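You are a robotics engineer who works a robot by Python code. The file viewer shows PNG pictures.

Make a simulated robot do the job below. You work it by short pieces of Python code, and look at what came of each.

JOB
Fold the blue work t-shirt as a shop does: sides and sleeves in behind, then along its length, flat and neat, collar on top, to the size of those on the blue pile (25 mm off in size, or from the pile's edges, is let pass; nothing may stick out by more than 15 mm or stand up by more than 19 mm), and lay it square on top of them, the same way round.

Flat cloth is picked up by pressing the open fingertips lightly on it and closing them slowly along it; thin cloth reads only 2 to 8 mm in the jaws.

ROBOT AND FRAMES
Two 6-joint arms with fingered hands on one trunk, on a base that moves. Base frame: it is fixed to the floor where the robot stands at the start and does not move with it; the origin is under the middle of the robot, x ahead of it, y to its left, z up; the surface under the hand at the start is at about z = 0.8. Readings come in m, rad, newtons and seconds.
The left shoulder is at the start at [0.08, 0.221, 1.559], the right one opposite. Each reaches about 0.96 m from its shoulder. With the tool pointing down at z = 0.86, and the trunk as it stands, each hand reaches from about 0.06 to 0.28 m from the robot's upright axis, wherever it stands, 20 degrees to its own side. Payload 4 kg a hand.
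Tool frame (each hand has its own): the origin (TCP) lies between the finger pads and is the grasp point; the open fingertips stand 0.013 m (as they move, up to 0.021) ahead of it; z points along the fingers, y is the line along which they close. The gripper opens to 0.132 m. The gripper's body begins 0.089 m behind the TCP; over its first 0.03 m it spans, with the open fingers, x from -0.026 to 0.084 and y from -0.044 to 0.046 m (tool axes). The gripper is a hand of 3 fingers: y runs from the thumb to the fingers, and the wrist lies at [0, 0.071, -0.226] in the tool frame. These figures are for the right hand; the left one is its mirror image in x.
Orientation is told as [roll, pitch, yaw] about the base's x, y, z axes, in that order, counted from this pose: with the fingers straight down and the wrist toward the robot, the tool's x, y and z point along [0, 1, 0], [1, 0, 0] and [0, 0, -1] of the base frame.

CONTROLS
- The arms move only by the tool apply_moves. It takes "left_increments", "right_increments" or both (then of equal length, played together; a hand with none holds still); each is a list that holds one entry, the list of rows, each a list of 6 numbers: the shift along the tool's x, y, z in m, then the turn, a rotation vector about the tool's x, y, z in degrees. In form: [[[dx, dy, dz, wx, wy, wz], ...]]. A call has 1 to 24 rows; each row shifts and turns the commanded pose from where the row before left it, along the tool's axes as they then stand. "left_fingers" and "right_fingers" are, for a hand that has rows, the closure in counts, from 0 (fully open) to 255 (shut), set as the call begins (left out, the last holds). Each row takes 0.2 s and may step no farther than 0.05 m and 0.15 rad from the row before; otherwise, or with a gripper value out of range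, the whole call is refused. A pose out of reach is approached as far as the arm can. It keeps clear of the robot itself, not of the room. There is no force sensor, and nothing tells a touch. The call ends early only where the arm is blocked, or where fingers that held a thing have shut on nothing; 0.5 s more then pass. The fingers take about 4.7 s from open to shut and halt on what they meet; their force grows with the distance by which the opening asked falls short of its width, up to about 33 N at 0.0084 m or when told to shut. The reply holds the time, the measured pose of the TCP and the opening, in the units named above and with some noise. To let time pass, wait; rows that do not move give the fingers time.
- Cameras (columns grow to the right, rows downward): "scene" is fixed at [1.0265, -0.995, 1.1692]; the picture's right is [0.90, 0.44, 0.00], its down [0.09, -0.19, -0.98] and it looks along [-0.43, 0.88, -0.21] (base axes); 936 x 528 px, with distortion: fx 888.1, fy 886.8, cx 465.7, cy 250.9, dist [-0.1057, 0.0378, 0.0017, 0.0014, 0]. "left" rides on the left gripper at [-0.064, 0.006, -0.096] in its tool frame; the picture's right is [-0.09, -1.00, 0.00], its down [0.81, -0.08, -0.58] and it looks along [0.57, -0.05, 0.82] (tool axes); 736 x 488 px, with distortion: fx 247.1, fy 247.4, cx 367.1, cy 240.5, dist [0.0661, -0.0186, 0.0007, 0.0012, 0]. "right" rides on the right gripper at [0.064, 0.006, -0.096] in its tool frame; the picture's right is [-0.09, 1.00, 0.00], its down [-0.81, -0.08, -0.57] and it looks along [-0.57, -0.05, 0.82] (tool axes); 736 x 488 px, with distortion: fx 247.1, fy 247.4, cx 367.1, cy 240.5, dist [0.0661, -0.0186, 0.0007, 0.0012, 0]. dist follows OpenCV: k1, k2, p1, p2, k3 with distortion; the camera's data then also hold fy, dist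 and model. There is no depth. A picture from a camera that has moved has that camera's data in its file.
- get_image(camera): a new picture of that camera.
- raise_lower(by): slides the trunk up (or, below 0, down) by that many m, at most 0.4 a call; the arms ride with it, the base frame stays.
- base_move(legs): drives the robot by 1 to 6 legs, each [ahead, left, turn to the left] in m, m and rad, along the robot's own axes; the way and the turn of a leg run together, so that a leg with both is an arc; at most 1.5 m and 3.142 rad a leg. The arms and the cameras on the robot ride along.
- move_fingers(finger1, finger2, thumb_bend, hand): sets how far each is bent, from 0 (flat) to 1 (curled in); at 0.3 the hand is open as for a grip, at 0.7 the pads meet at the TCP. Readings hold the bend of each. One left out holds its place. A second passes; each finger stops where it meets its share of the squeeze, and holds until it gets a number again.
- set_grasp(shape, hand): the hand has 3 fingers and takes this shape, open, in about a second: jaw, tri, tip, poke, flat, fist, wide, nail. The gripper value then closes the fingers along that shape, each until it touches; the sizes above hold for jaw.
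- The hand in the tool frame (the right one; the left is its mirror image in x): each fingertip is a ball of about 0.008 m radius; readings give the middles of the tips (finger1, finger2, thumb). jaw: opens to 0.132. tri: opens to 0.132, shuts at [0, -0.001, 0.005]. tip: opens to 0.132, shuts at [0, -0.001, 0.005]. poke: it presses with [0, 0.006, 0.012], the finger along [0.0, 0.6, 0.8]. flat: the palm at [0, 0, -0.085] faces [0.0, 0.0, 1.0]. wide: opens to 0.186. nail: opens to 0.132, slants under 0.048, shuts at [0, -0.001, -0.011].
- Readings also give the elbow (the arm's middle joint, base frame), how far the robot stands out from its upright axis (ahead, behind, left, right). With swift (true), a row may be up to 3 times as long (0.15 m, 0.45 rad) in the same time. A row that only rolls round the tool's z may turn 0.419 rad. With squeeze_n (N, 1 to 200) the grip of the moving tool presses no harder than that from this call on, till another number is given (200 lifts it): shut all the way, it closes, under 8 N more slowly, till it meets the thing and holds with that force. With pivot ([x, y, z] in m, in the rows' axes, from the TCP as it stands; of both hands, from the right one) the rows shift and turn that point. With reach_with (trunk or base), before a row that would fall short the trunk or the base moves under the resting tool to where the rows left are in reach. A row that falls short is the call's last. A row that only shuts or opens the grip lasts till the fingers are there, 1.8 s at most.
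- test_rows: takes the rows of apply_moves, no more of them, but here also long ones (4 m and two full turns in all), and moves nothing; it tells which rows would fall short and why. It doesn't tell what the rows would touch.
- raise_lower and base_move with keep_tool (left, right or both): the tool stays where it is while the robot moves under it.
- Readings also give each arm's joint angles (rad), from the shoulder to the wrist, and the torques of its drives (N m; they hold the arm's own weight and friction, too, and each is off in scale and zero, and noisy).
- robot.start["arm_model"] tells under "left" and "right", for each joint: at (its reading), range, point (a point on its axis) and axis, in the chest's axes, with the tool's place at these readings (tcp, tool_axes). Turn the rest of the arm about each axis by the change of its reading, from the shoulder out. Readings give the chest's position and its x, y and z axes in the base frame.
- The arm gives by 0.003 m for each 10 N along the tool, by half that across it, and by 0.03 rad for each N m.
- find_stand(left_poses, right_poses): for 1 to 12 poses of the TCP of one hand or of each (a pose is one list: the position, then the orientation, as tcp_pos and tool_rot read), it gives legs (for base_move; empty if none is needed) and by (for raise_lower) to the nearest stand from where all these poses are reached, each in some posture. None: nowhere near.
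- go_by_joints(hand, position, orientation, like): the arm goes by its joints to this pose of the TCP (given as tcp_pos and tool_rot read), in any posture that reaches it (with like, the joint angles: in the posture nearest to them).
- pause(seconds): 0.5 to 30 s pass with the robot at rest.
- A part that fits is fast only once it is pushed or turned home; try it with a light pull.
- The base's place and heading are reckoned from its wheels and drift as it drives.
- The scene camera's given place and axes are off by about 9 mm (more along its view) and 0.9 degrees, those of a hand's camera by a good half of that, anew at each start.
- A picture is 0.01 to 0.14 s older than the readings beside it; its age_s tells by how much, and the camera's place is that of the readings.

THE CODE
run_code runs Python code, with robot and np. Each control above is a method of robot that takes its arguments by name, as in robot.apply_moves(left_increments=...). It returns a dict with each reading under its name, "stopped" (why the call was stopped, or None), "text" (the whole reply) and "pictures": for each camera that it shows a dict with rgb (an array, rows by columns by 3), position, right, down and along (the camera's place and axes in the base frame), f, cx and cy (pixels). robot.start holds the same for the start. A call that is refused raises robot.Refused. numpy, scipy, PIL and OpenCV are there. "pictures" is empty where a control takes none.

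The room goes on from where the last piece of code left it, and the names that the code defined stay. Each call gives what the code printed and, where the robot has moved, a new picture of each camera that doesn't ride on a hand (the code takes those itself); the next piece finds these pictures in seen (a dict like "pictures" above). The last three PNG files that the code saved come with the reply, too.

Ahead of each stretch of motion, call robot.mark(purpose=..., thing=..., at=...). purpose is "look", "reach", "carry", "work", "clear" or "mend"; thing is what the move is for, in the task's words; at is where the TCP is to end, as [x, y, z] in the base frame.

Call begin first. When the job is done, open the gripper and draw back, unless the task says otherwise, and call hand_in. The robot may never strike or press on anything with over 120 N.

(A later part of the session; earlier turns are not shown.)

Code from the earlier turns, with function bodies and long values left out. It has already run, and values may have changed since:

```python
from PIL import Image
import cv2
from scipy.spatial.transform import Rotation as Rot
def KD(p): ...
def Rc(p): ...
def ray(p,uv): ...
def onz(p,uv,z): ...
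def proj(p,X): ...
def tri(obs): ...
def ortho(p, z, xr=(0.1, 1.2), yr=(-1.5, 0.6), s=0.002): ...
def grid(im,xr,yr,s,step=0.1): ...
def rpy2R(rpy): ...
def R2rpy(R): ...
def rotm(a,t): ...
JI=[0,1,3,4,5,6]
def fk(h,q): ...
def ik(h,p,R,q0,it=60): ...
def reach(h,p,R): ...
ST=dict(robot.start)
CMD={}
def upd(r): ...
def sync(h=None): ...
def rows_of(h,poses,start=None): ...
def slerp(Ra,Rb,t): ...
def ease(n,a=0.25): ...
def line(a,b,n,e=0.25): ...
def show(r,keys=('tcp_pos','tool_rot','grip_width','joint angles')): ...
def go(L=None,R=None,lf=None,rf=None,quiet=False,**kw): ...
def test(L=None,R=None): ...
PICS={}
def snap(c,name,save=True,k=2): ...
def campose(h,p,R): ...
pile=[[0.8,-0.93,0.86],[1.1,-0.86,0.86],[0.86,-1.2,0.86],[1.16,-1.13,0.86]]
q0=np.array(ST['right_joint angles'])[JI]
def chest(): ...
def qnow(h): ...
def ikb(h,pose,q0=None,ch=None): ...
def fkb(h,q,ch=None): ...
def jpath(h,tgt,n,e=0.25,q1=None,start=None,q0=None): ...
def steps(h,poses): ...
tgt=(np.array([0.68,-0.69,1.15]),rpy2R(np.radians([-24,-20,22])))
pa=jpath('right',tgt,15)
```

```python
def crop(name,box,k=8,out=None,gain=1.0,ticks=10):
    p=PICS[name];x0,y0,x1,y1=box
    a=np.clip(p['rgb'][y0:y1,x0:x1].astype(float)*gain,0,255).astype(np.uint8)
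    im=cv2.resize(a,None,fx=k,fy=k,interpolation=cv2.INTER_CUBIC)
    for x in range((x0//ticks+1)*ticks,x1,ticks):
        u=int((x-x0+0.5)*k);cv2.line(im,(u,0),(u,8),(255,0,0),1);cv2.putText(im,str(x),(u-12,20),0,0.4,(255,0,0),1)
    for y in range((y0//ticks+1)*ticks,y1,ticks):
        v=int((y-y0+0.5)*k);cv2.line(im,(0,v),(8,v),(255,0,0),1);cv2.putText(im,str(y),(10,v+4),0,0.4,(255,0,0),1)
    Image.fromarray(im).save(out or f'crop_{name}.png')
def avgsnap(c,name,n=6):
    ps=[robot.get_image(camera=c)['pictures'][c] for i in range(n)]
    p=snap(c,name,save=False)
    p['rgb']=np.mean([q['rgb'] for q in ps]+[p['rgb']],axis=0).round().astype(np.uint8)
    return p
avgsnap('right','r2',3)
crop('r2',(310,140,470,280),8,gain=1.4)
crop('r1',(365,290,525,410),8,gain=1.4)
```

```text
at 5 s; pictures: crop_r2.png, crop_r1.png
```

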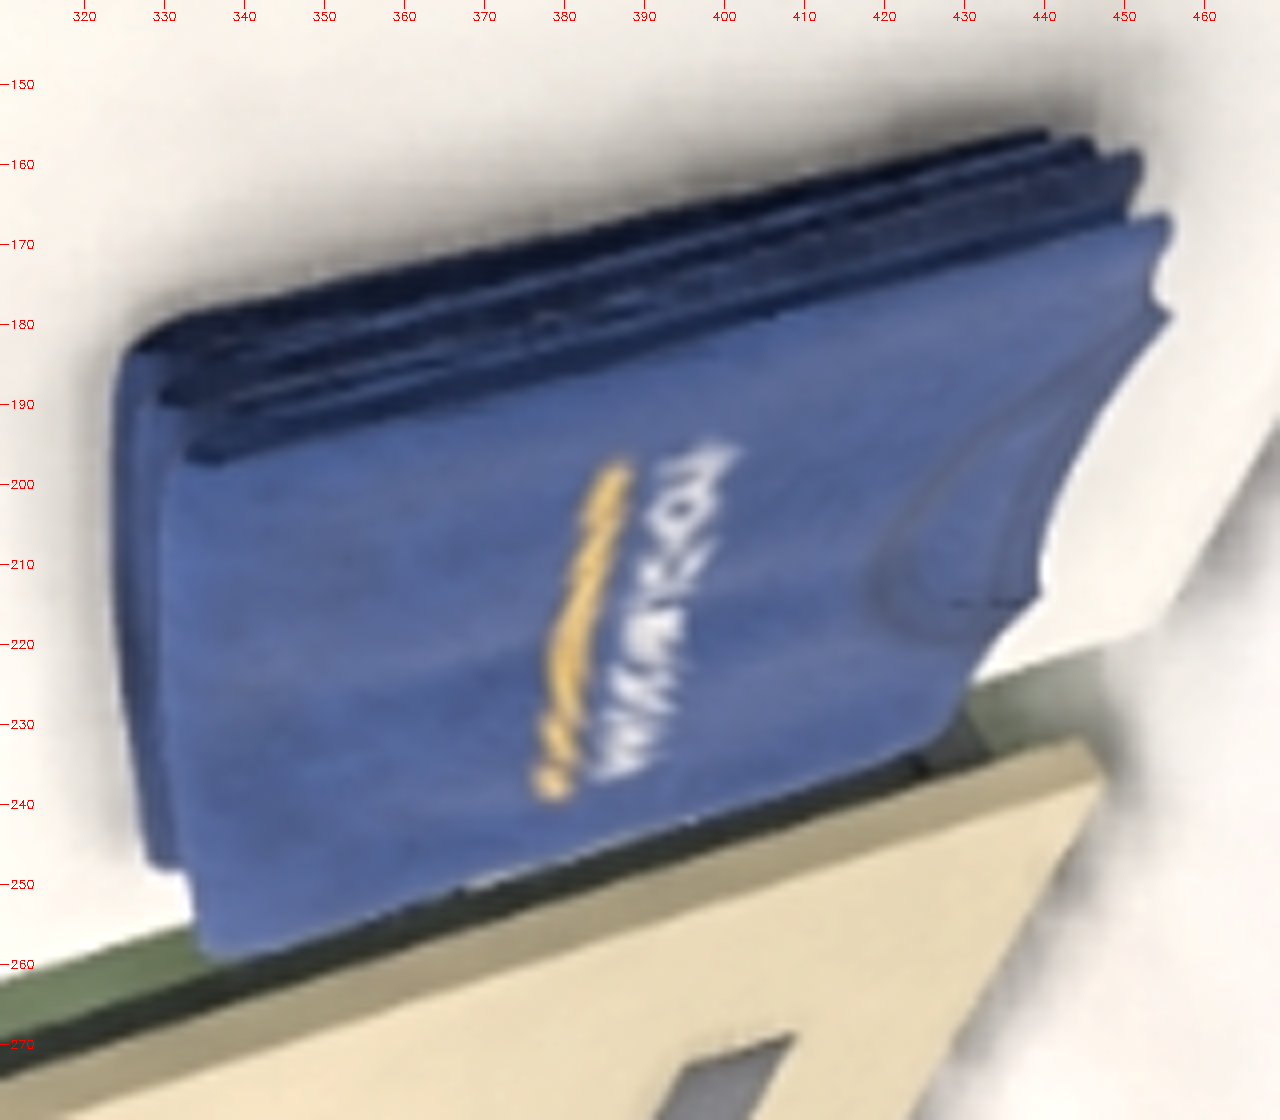

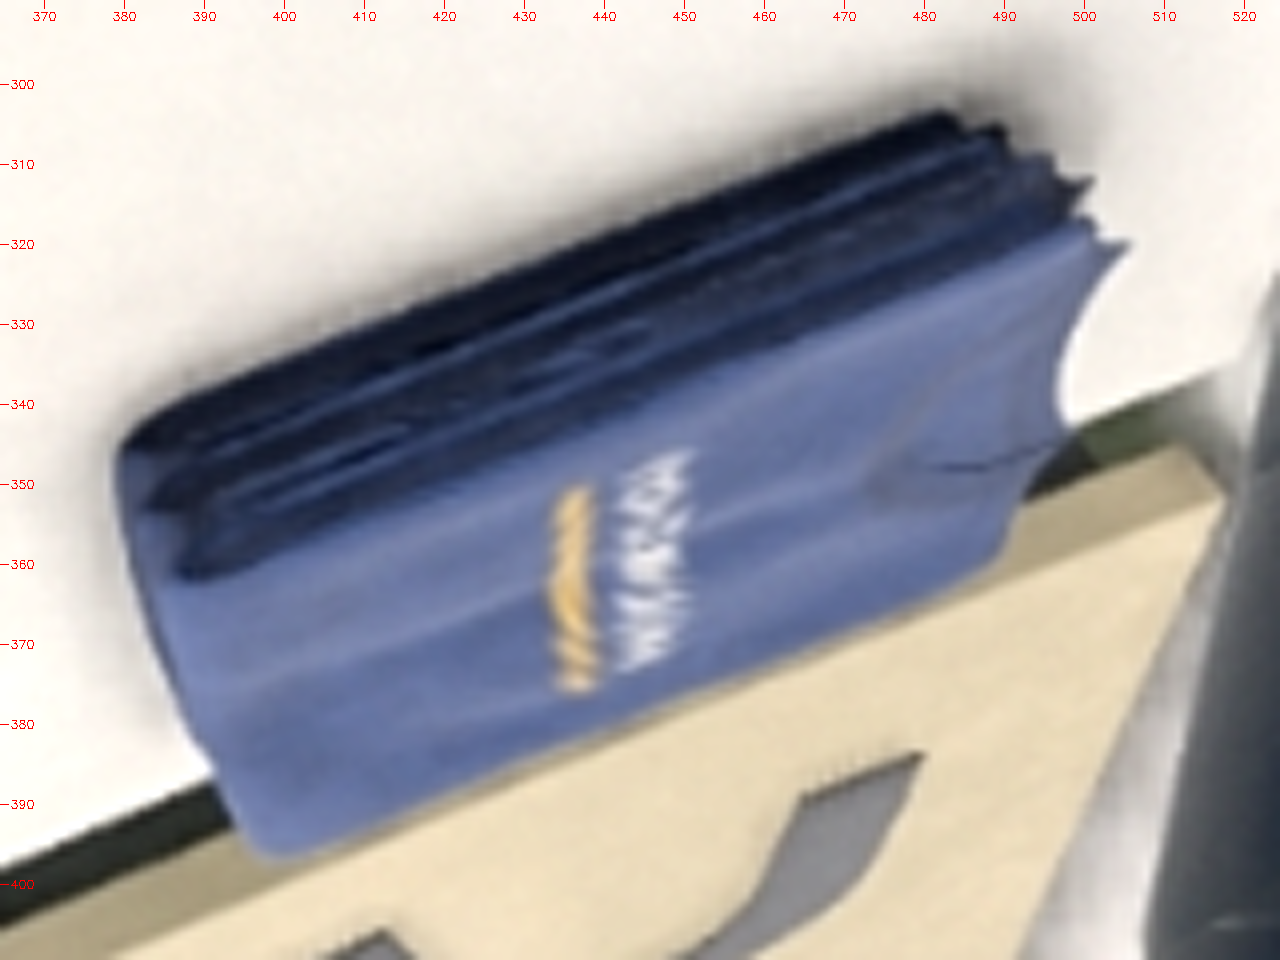

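```python
r0,r1,r2=PICS['right0'],PICS['r1'],PICS['r2']
for n,a,b in [('collar near',(505.5,320),(456,179)),('collar far',(498.5,344),(439.7,213.8)),('bar near',(436.5,350.3),(386,197)),('bar far',(436.5,375.7),(378.5,239.3)),('fold near top',(387,361.5),(333,197)),('fold far top',(397,396.5),(335,259)),('sh near',(500.5,317),(455.5,166.5)),('sh far',(489.5,359.5),(428,230.5)),('bottom sh',(483.5,303.3),(440.5,155.5))]:
    X,e=tri([(r1,a),(r2,b)]);print(n,X.round(4),np.round(e,4))
print('table corner',tri([(r1,(640/2-.25,835/2-.25)),(r2,(493/2-.25,562/2-.25)),(r0,(802/2-.25,961/2-.25))]))
print('hem far',tri([(r1,(1096/2-.25,260/2-.25)),(r0,(1449/2-.25,594/2-.25))]))
xr=(0.5,1.3);yr=(-1.4,-0.6);s=0.001
Image.fromarray(grid(ortho(r2,0.865,xr,yr,s),xr,yr,s)).save('o1.png')
xr=(0.1,1.3);yr=(-1.5,0.7);s=0.0016
Image.fromarray(grid(ortho(r1,0.80,xr,yr,s),xr,yr,s)).save('o2.png')
Image.fromarray(grid(ortho(r2,0.80,xr,yr,s),xr,yr,s)).save('o3.png')
```

```text
collar near [ 1.1539 -0.9412  0.8362] [0.0005 0.0005]
collar far [ 1.186  -1.0798  0.8369] [0.0008 0.0008]
bar near [ 0.9434 -0.9747  0.8473] [0.0015 0.0015]
bar far [ 0.984  -1.1535  0.8444] [0.0002 0.0002]
fold near top [ 0.8075 -0.9656  0.843 ] [0.0008 0.0008]
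fold far top [ 0.8612 -1.2302  0.8387] [0.0011 0.0011]
sh near [ 1.1063 -0.8908  0.8487] [0.0008 0.0008]
sh far [ 1.1681 -1.1442  0.8489] [0.0005 0.0005]
bottom sh [ 1.0951 -0.8945  0.7996] [0.001 0.001]
table corner (array([ 0.61305673, -1.34970476,  0.78362291]), [0.0020758862077121863, 0.000860531099401332, 0.002679070439743628])
hem far (array([ 1.04097741, -0.45158966,  0.80337895]), [0.0007494088265071661, 0.0007494088265072924])
at 5 s; pictures: o1.png, o2.png, o3.png
```

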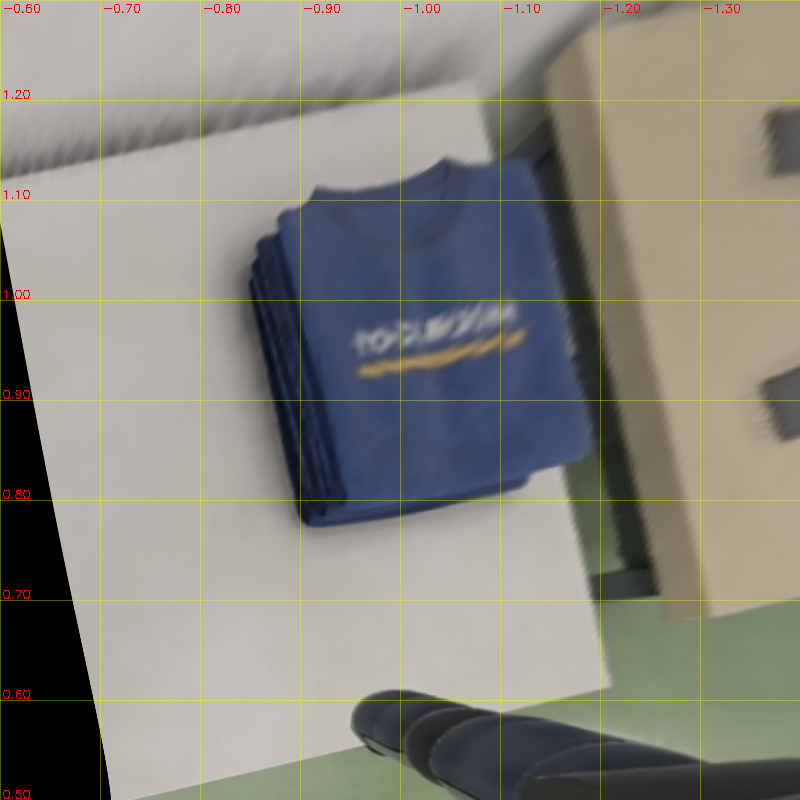

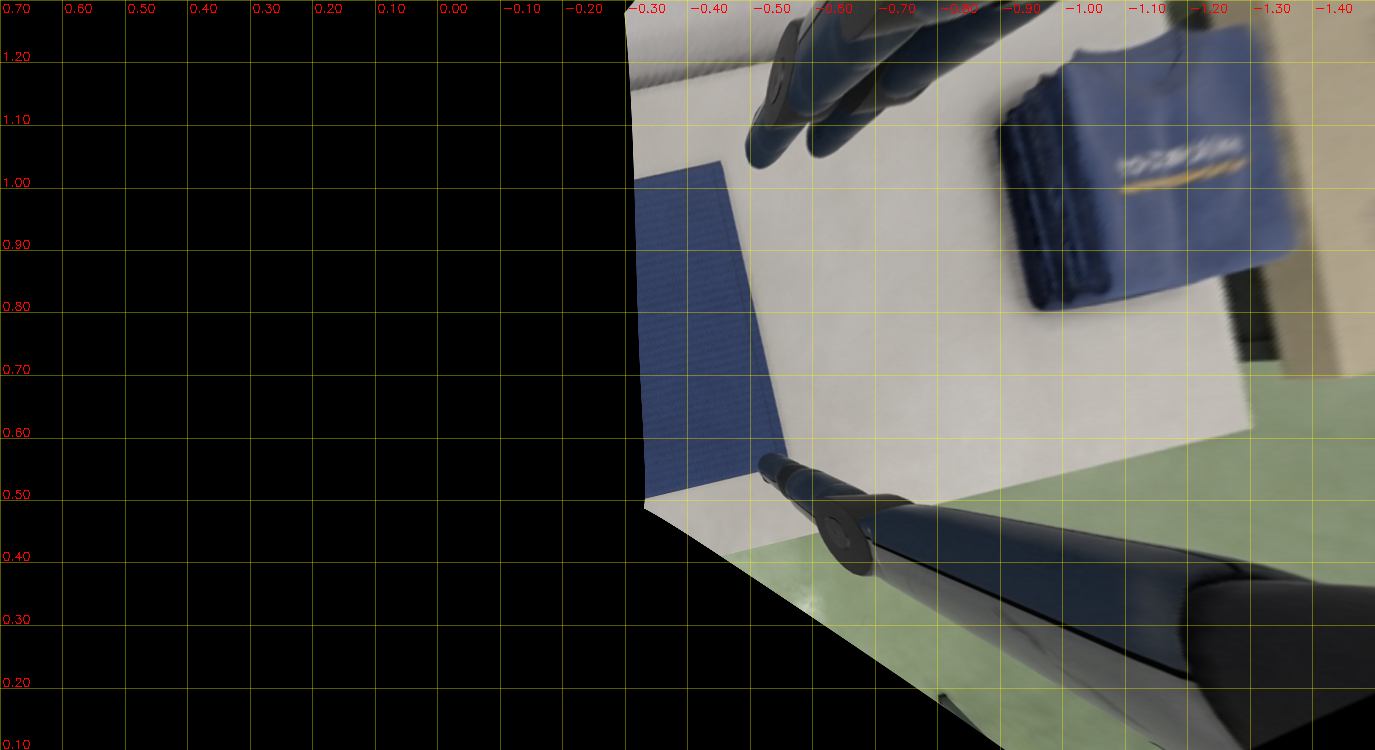

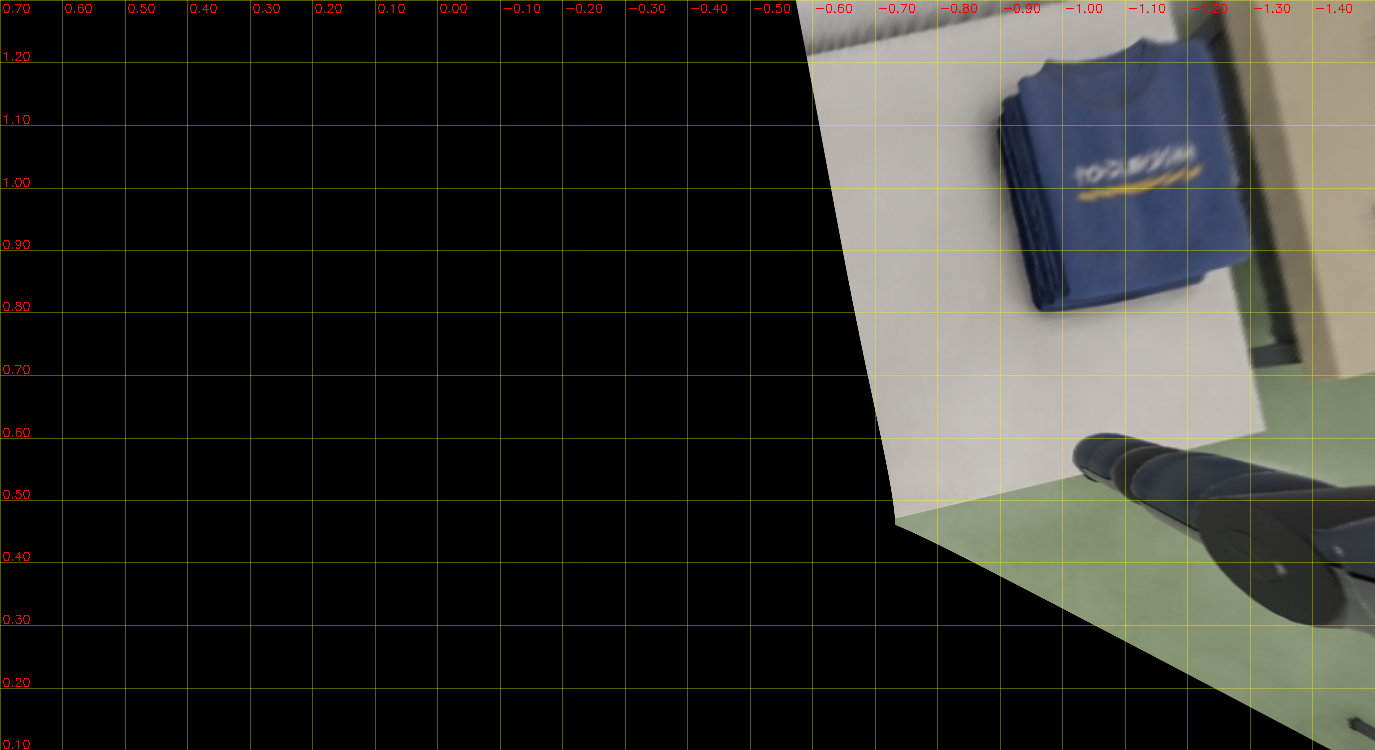

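```python
avgsnap('left','l1',4); avgsnap('scene','s1',4)
crop('l1',(255,125,435,245),7,gain=1.6)
crop('s1',(720,320,900,425),7,gain=1.6)
crop('s1',(265,295,445,390),7,out='c3.png',gain=1.6)
```

```text
at 5 s; pictures: crop_l1.png, crop_s1.png, c3.png
```

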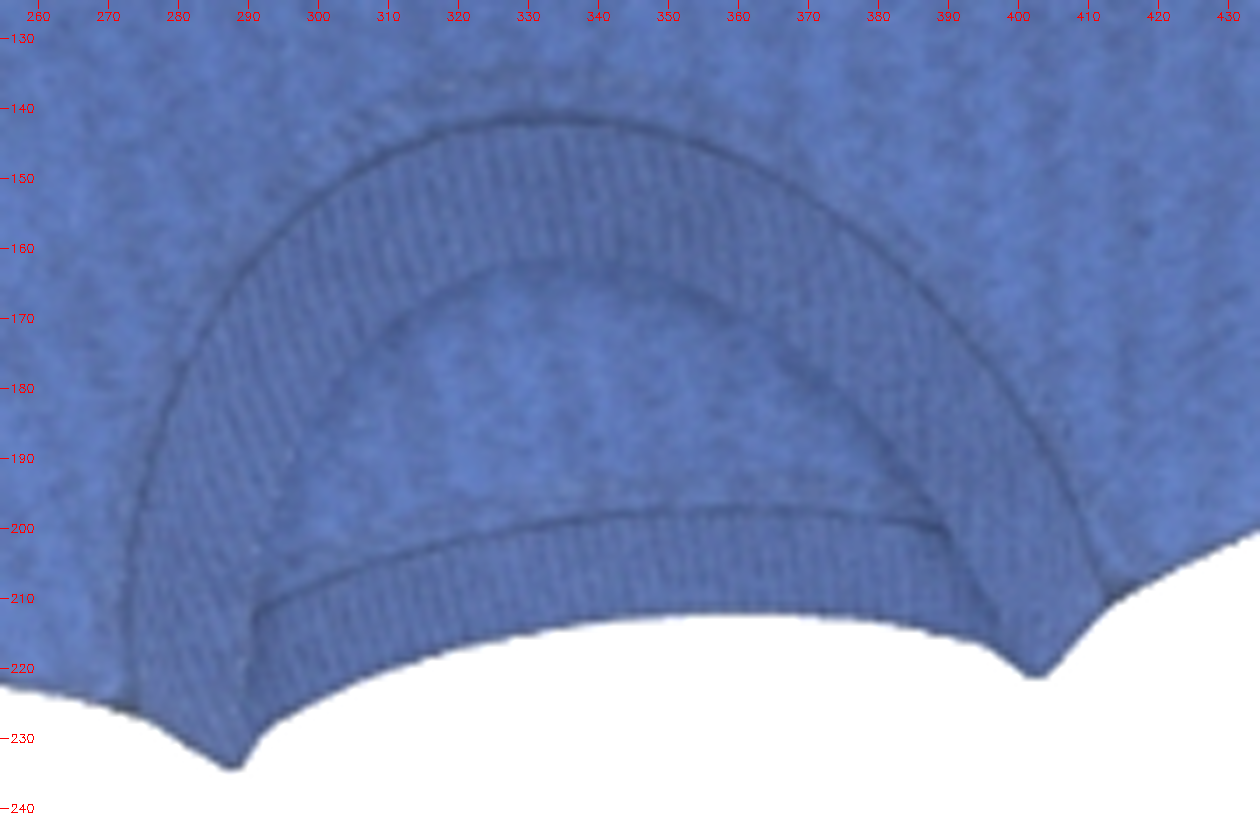

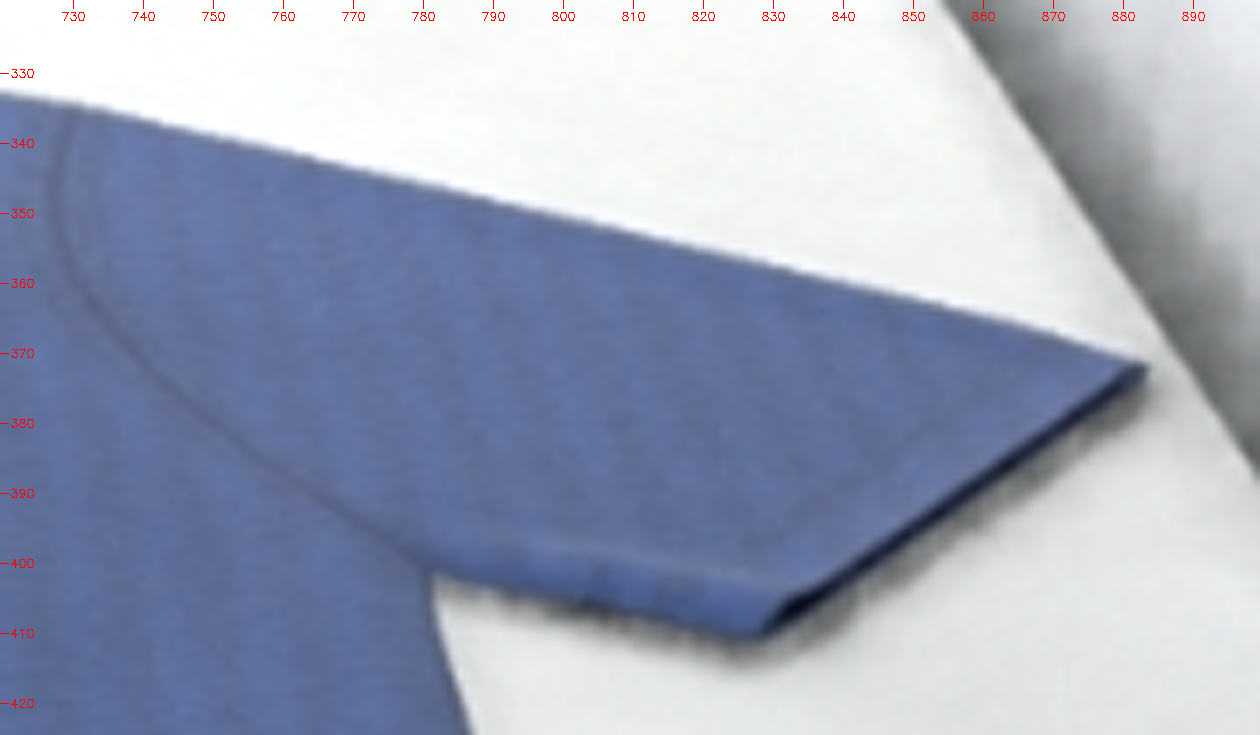

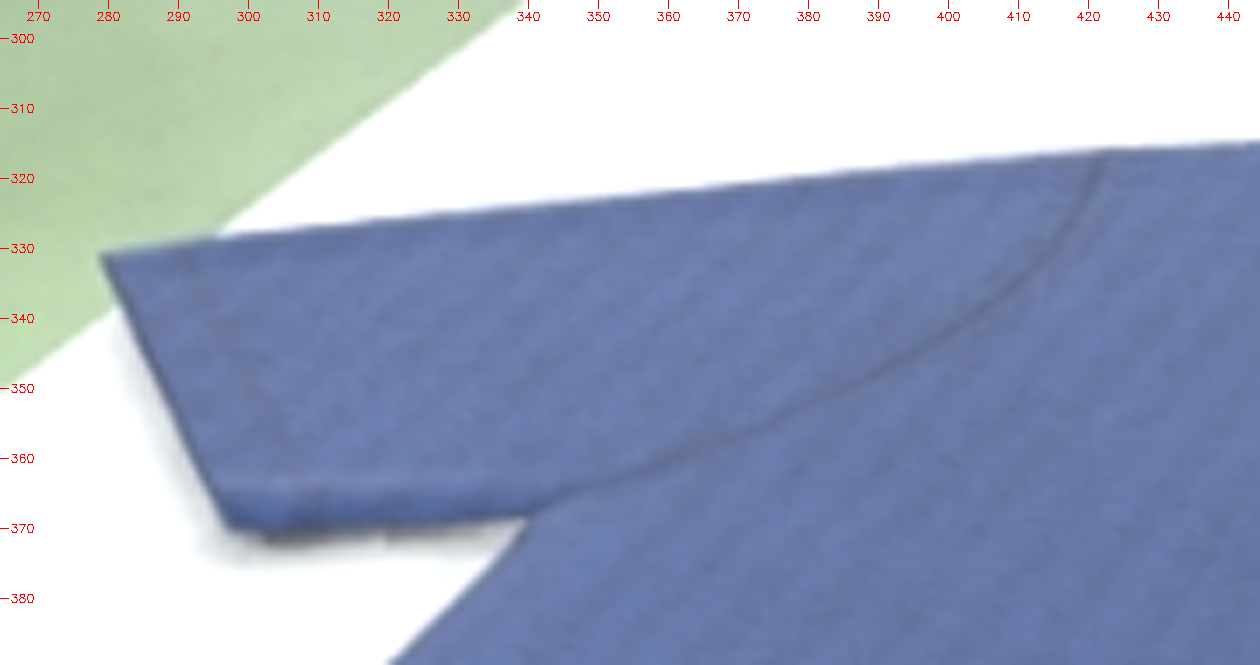

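```python
crop('s1',(470,300,650,385),7,out='c1.png',gain=1.3)
crop('l1',(165,0,425,80),5,out='c2.png',gain=1.2)
crop('right0',(130,60,230,150),8,out='c3.png',gain=1.2)
```

```text
at 5 s; pictures: c1.png, c2.png, c3.png
```

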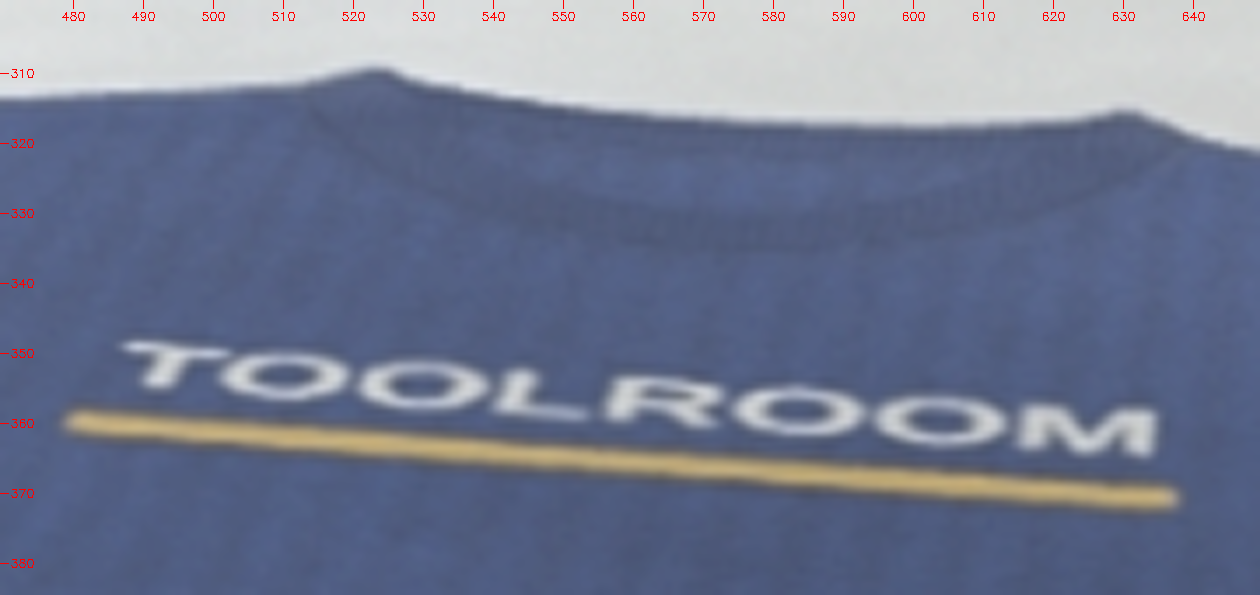

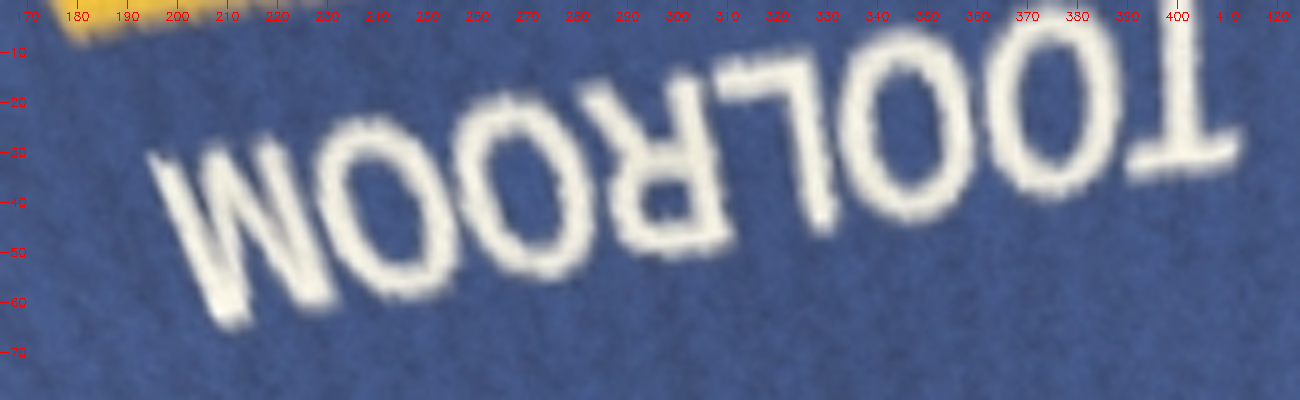

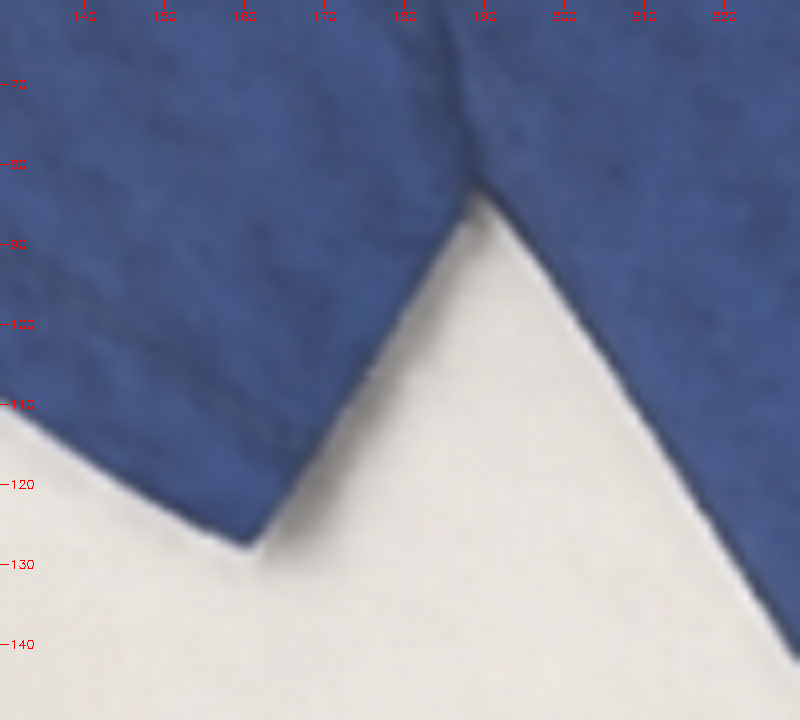

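```python
from scipy.ndimage import map_coordinates, gaussian_filter
from scipy.optimize import least_squares
def edgepts(name,a,b,n=12,w=5):
    im=gaussian_filter(PICS[name]['rgb'].astype(float),(0.7,0.7,0))
    a=np.array(a,float);b=np.array(b,float);d=(b-a)/np.linalg.norm(b-a);nn=np.array([-d[1],d[0]]);out=[]
    s=np.arange(-w,w+.01,0.25)
    for t in np.linspace(0,1,n):
        c=a+(b-a)*t
        pr=0
        for o in(-1.5,0,1.5):
            P=c+o*d+s[:,None]*nn
            pr=pr+np.stack([map_coordinates(im[...,k],[P[:,1],P[:,0]],order=1,mode='nearest') for k in range(3)],1)
        g=np.linalg.norm(np.gradient(pr,axis=0),axis=1);i=g.argmax()
        lo,hi=max(0,i-5),min(len(s),i+6);ww=np.maximum(g[lo:hi]-0.5*g[i],0)
        out.append(c+nn*(ww@s[lo:hi]/ww.sum()))
    return np.array(out)
H=lambda x,y:(x/2-.25,y/2-.25)
LINES=[]  # (pic, line name, pts)
def addline(n,l,a,b,k=8,w=5): LINES.append((n,l,edgepts(n,a,b,k,w)))
addline('s1','front',(372,272),(305,322));addline('s1','front',(272,347),(200,402));addline('s1','front',(175,420),(60,508))
addline('s1','left',(390,267),(540,273));addline('s1','left',(560,274),(765,286))
addline('l1','front',H(1455,95),H(1200,585));addline('l1','left',H(380,693),H(1020,638))
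addline('right0','front',H(55,160),H(340,452));addline('right0','front',H(470,590),H(790,948))
addline('r1','front',H(10,358),H(270,552));addline('r1','front',H(470,702),H(630,827));addline('r1','right',H(650,831),H(770,781),5)
addline('r2','front',H(40,15),H(370,420));addline('r2','right',H(505,560),H(655,517),6)
addline('s1','sn',(330,378),(190,518));addline('s1','sf',(786,420),(816,520))
addline('right0','sn',H(400,195),H(715,695));addline('r1','sn',H(65,15),H(380,402));addline('r1','sf',H(1165,15),H(1100,245))
addline('right0','hem',H(745,708),H(1030,662));addline('r1','hem',H(490,468),H(1080,265))
PTS={'ctf':[('l1',(287.8,234.5)),('s1',(631,315.3))],'ctn':[('l1',(402.7,221.6)),('s1',(523.7,309.2))],
'O1':[('l1',(375.3,20)),('s1',(510.3,353.3))],'O2':[('l1',(345.8,25)),('s1',(530,354.6))],'O3':[('l1',(269.5,37)),('s1',(583.7,358.3))],'O4':[('l1',(242,41.3)),('s1',(604,359.7))],
'shn':[('l1',H(1052,320)),('s1',(422.5,316))],'uan':[('right0',(189.5,83)),('s1',(340.5,368.3))],'hf':[('r1',H(1096,260)),('right0',H(1449,594))]}
FREE={'pcn':[('r1',(505.5,320)),('r2',(456,179))],'pcf':[('r1',(498.5,344)),('r2',(439.7,213.8))],'pbf':[('r1',(436.5,375.7)),('r2',(378.5,239.3))],'psn':[('r1',(500.5,317)),('r2',(455.5,166.5))],
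'nb':[('r1',(517.5,352)),('r2',(447.5,237))],'nb2':[('r1',(480,383.5)),('r2',(409,268.7))]}
CAL={'left':np.zeros(6),'right':np.zeros(6),'scene':np.zeros(6)}
def cal(name,C=None):
    p=PICS[name] if isinstance(name,str) else name;e=(C or CAL)[p['cam']];R=Rc(p)
    R2=R@Rot.from_rotvec(e[3:]).as_matrix();d=dict(p)
    d.update(position=np.array(p['position'])+R@e[:3],right=R2[:,0],down=R2[:,1],along=R2[:,2]);return d
def unpack(x):
    return {'left':x[0:6],'right':x[6:12],'scene':x[12:18]},x[18],x[19],x[20:]
LN=['front','left','right','sn','sf','hem']
def res(x):
    C,z,th,y=unpack(x);r=[]
    for c,sp,sa in[('left',.003,.005),('right',.003,.005),('scene',.007,.01)]:
        r+=list(C[c][:3]/sp)+list(C[c][3:]/sa)
    cams={n:cal(n,C) for n in['s1','l1','right0','r1','r2']}
    for n,l,pts in LINES:
        i=LN.index(l);zz=z+(0.001 if i>2 else 0)
        a=th+(np.pi/2 if l in('left','right','hem') else 0)+(y[6+i-3] if i>2 else 0)
        nn=np.array([np.cos(a),np.sin(a),0]);X=onz(cams[n],pts,zz)
        X2=X-np.outer(X@nn-y[i],nn)
        d=np.array([-nn[1],nn[0],0]);u0=proj(cams[n],X2);u1=proj(cams[n],X2+0.005*d);t=(u1-u0);t/=np.linalg.norm(t,axis=1,keepdims=True)+1e-12
        r+=list(((pts-u0)[:,0]*t[:,1]-(pts-u0)[:,1]*t[:,0])/1.2)
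    k=9
    for nme,obs in PTS.items():
        X=np.r_[y[k:k+2],z+0.002];k+=2
        for n,uv in obs: r+=list((proj(cams[n],X)[0]-uv)/0.7)
    for nme,obs in FREE.items():
        X=y[k:k+3];k+=3
        for n,uv in obs: r+=list((proj(cams[n],X)[0]-uv)/0.7)
    return np.array(r)
x0=np.r_[np.zeros(18),0.8,0.234,[0.298,0.29,-1.4,0.415,0.905,-0.675],0,0,0]
for nme,obs in PTS.items(): x0=np.r_[x0,onz(PICS[obs[0][0]],[obs[0][1]],0.8)[0,:2]]
for nme,obs in FREE.items(): x0=np.r_[x0,tri([(PICS[n],uv) for n,uv in obs])[0]]
sol=least_squares(res,x0,loss='soft_l1',x_scale=0.01)
C,ZT,TH,y=unpack(sol.x);cov=np.linalg.inv(sol.jac.T@sol.jac)
print('cost',sol.cost,len(sol.fun),np.abs(sol.fun).max());print({k:v.round(4) for k,v in C.items()});print('z',ZT,np.sqrt(cov[18,18]),'th',np.degrees(TH),y[:9].round(4))
CAL.update(C)
U=np.array([np.cos(TH),np.sin(TH),0]);V=np.array([-np.sin(TH),np.cos(TH),0]);Z=np.array([0,0,1.])
T2B=np.array([U,V,Z]).T
k=9
for nme in PTS: print(nme,(np.r_[y[k:k+2],0]@T2B).round(4));k+=2
for nme in FREE: print(nme,(y[k:k+3]@T2B).round(4));k+=3
```

```text
cost 16.156247297100503 241 4.386803848725311
{'left': array([ 0.0007, -0.0006,  0.0132,  0.0058, -0.0008,  0.0086]), 'right': array([ 0.0019,  0.0018,  0.0011, -0.0142, -0.0045,  0.0017]), 'scene': array([-0.0073,  0.0007,  0.0009, -0.0106,  0.0204,  0.0077])}
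z 0.8036398675774628 0.0032143556106717644 th 12.427192062718749 [ 0.3043  0.2483 -1.4408  0.421   0.9192 -0.6765  0.0018 -0.0049  0.0032]
ctf [0.7479 0.0285 0.    ]
ctn [0.5943 0.0289 0.    ]
O1 [ 0.6084 -0.1669  0.    ]
O2 [ 0.633  -0.1671  0.    ]
O3 [ 0.6988 -0.1676  0.    ]
O4 [ 0.7231 -0.1676  0.    ]
shn [ 0.4584 -0.0314  0.    ]
uan [ 0.4209 -0.2601  0.    ]
hf [ 0.9172 -0.6728  0.    ]
pcn [ 0.9193 -1.176   0.8438]
pcf [ 0.9192 -1.3173  0.8465]
pbf [ 0.7056 -1.3405  0.8561]
psn [ 0.8842 -1.1162  0.8558]
nb [ 1.0567 -1.5493  0.8212]
nb2 [ 0.9161 -1.7294  0.8266]
at 5 s; pictures: none, as the robot has not moved
```

```python
def tips(h,st=None):
    st=st or ST
    return np.array(st[h+'_tcp_pos'])+np.array(st[h+'_fingertips'])@rpy2R(st[h+'_tool_rot']).T
def drawballs(name,X,k=2,r=0.008,base=None):
    p=PICS[name];im=cv2.resize(p['rgb'],None,fx=k,fy=k,interpolation=cv2.INTER_CUBIC) if base is None else base
    for cam,col in[(p,(255,0,0)),(cal(name),(0,255,0))]:
        for x in X:
            d=x-cam['position'];d/=np.linalg.norm(d);a=np.cross(d,[.3,.2,1]);a/=np.linalg.norm(a);b=np.cross(d,a)
            t=np.linspace(0,2*np.pi,40);uv=proj(cam,x+r*(np.outer(np.cos(t),a)+np.outer(np.sin(t),b)))
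            cv2.polylines(im,[((uv+.5)*k-.5).round().astype(np.int32)],True,col,1)
    return im
Image.fromarray(drawballs('l1',tips('left'))[250:650,200:1250]).save('c1.png')
Image.fromarray(drawballs('r2',tips('right'))[250:650,200:1250]).save('c2.png')
Image.fromarray(drawballs('scene0',np.r_[tips('left',robot.start),tips('right',robot.start)],k=4)[600:1300,1300:2550]).save('c3.png')
```

```text
at 5 s; pictures: c1.png, c2.png, c3.png
```

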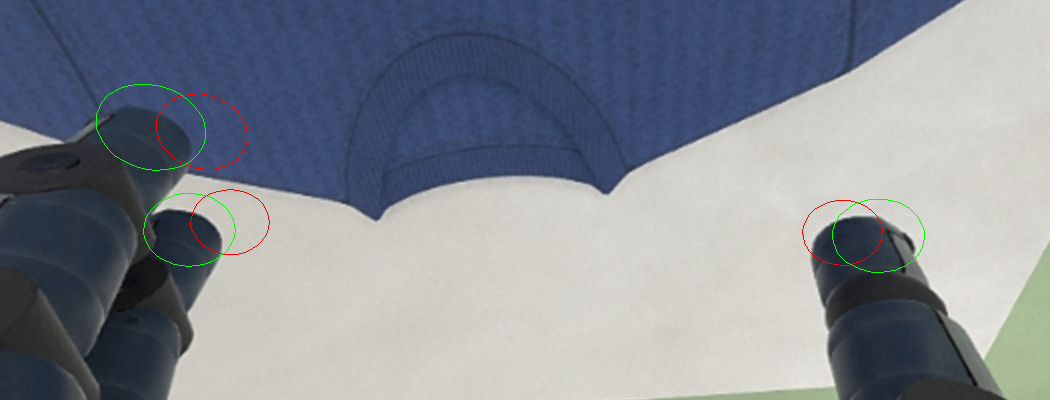

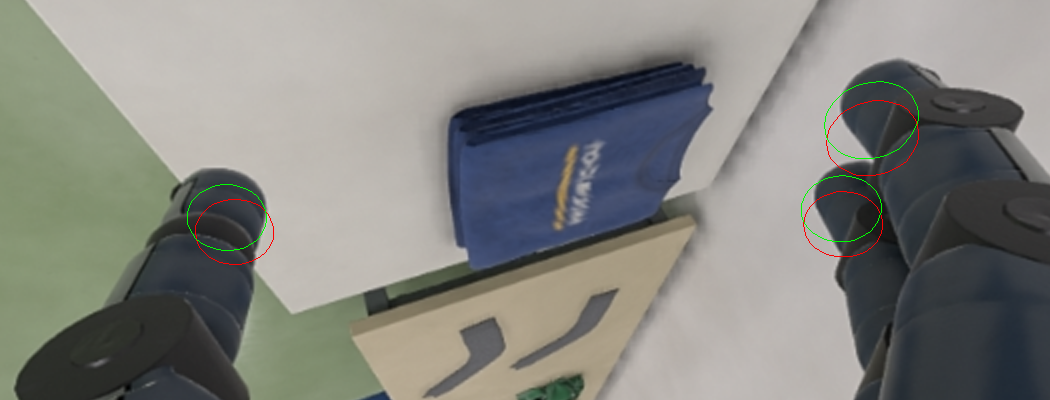

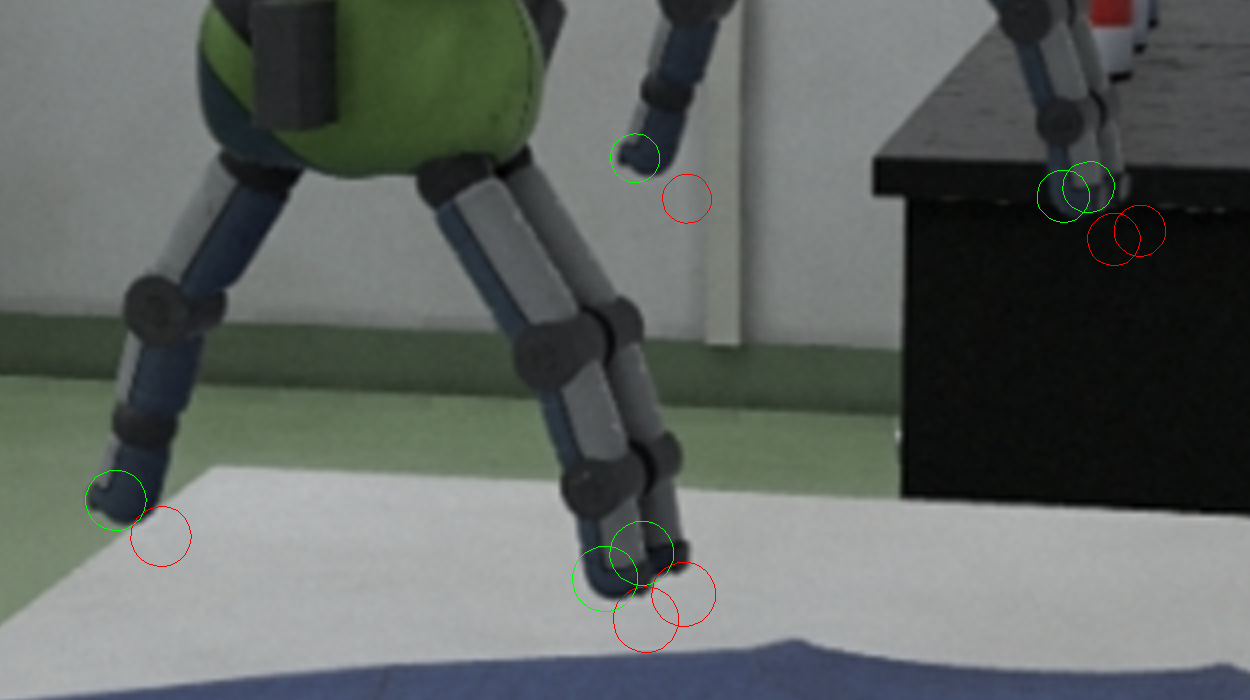

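```python
tl=tips('left');tr=tips('right');tl0=tips('left',robot.start);tr0=tips('right',robot.start)
hc=lambda x,y:((x+200+.5)/2-.5,(y+250+.5)/2-.5); sc=lambda x,y:((x+1300+.5)/4-.5,(y+600+.5)/4-.5)
KN=[('l1',tl[2],hc(857,250),2.5),('l1',tl[0],hc(142,143),2.5),('l1',tl[1],hc(186,243),2.5),('r2',tr[2],hc(226,203),2.5),('r2',tr[0],hc(885,98),2.5),('r2',tr[1],hc(852,195),2.5),
('s1',tr0[2],sc(124,495),1),('s1',tr0[1],sc(616,567),1),('s1',tl0[2],sc(648,152),1),('s1',tl0[0],sc(1074,191),1)]
def res2(x):
    C=unpack(x)[0];r=list(res(x))
    r[:12]=list(np.array(r[:12])*0.6)
    for n,X,uv,s in KN: r+=list((proj(cal(n,C),X)[0]-uv)/s)
    return np.array(r)
sol=least_squares(res2,sol.x,loss='soft_l1',x_scale=0.01)
C,ZT,TH,y=unpack(sol.x);cov=np.linalg.inv(sol.jac.T@sol.jac)
print('cost',sol.cost,sol.fun[-20:].round(1));print({k:v.round(4) for k,v in C.items()});print('z',ZT,np.sqrt(cov[18,18]),'th',np.degrees(TH),y[:9].round(4))
CAL.update(C);BA0=sol.x.copy();TABLE=y[:3].copy()
U=np.array([np.cos(TH),np.sin(TH),0]);V=np.array([-np.sin(TH),np.cos(TH),0]);T2B=np.array([U,V,Z]).T
k=9
for nme in PTS: print(nme,(np.r_[y[k:k+2],0]@T2B).round(4));k+=2
for nme in FREE: print(nme,(y[k:k+3]@T2B).round(4));k+=3
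def tuv(name,uv,z): return onz(cal(name),uv,z)@T2B
print('far sleeve',tuv('s1',[(883.5,372),(828,410),(781.5,401),(731,334.5)],ZT+0.004).round(3))
print('near sleeve',tuv('s1',[(279,331),(297,370)],ZT+0.004).round(3))
print('far edge',tuv('s1',[(833,289),(900,393)],ZT).round(3),tuv('r2',[H(1160,5),H(912,437)],ZT).round(3))
print('pile top',tuv('r2',[(333,197),(335,259),(329.5,215),(455.5,166.5),(428,230.5),(456,179),(439.7,213.8)],0.853).round(3))
print('pile bottom',tuv('r2',[(326,183),(335,178.5),(440.5,155.5),(328,248)],ZT+0.005).round(3))
def orthoT(name,z,ur,vr,s):
    us=np.arange(ur[1],ur[0],-s); vs=np.arange(vr[1],vr[0],-s)
    Y,X=np.meshgrid(vs,us);p=cal(name)
    uv=proj(p,np.c_[X.ravel(),Y.ravel(),np.full(X.size,z)]@T2B.T).astype(np.float32)
    return cv2.remap(np.ascontiguousarray(p['rgb']),uv[:,0].reshape(X.shape),uv[:,1].reshape(X.shape),cv2.INTER_LINEAR)
def oT(name,z=None,ur=(0.2,1.15),vr=(-1.1,0.35),s=0.001,out=None,step=0.1,gain=1.2):
    im=np.clip(orthoT(name,z or ZT+0.003,ur,vr,s)*gain,0,255).astype(np.uint8)
    Image.fromarray(grid(im,ur,vr,s,step)).save(out or f'o_{name}.png')
oT('s1');oT('r2',0.853,(0.45,1.0),(-1.5,-1.0),0.0006,step=0.05)
```

```text
cost 14.821934053312955 [ 0.4 -0.   0.3  0.2 -0.9 -0.  -0.4 -0.1 -0.1  0.8 -0.1 -0.1  1.1 -0.2
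  0.   1.2 -0.4  0.3 -0.1 -0.1]
{'left': array([ 0.0033, -0.0033,  0.0119,  0.0095,  0.0004,  0.0071]), 'right': array([ 0.0008,  0.0051,  0.0041, -0.0146, -0.0039, -0.0002]), 'scene': array([-0.0074,  0.0015, -0.0013, -0.0112,  0.0171,  0.0083])}
z 0.8026435097939121 0.0009791028302526285 th 12.506398135516376 [ 0.3007  0.2424 -1.4504  0.4176  0.9153 -0.6825  0.0024 -0.0026  0.004 ]
ctf [0.7443 0.024  0.    ]
ctn [0.5908 0.0243 0.    ]
O1 [ 0.6051 -0.1714  0.    ]
O2 [ 0.6298 -0.1716  0.    ]
O3 [ 0.6956 -0.172   0.    ]
O4 [ 0.7199 -0.172   0.    ]
shn [ 0.4549 -0.0359  0.    ]
uan [ 0.4177 -0.2647  0.    ]
hf [ 0.9148 -0.678   0.    ]
pcn [ 0.9179 -1.1831  0.8428]
pcf [ 0.918  -1.325   0.8455]
pbf [ 0.7038 -1.349   0.8552]
psn [ 0.8826 -1.1229  0.8549]
nb [ 1.0562 -1.5584  0.82  ]
nb2 [ 0.9154 -1.7403  0.8254]
far sleeve [[ 1.044 -0.158  0.807]
 [ 0.96  -0.288  0.807]
 [ 0.915 -0.272  0.807]
 [ 0.877 -0.046  0.807]]
near sleeve [[ 0.289 -0.153  0.807]
 [ 0.373 -0.287  0.807]]
far edge [[ 1.055  0.238  0.803]
 [ 1.05  -0.214  0.803]] [[ 1.053 -0.858  0.803]
 [ 1.064 -1.458  0.803]]
pile top [[ 0.574 -1.125  0.853]
 [ 0.567 -1.391  0.853]
 [ 0.563 -1.181  0.853]
 [ 0.885 -1.125  0.853]
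 [ 0.893 -1.394  0.853]
 [ 0.907 -1.171  0.853]
 [ 0.909 -1.313  0.853]]
pile bottom [[ 0.573 -1.126  0.808]
 [ 0.594 -1.119  0.808]
 [ 0.869 -1.123  0.808]
 [ 0.558 -1.392  0.808]]
at 5 s; pictures: o_s1.png, o_r2.png
```

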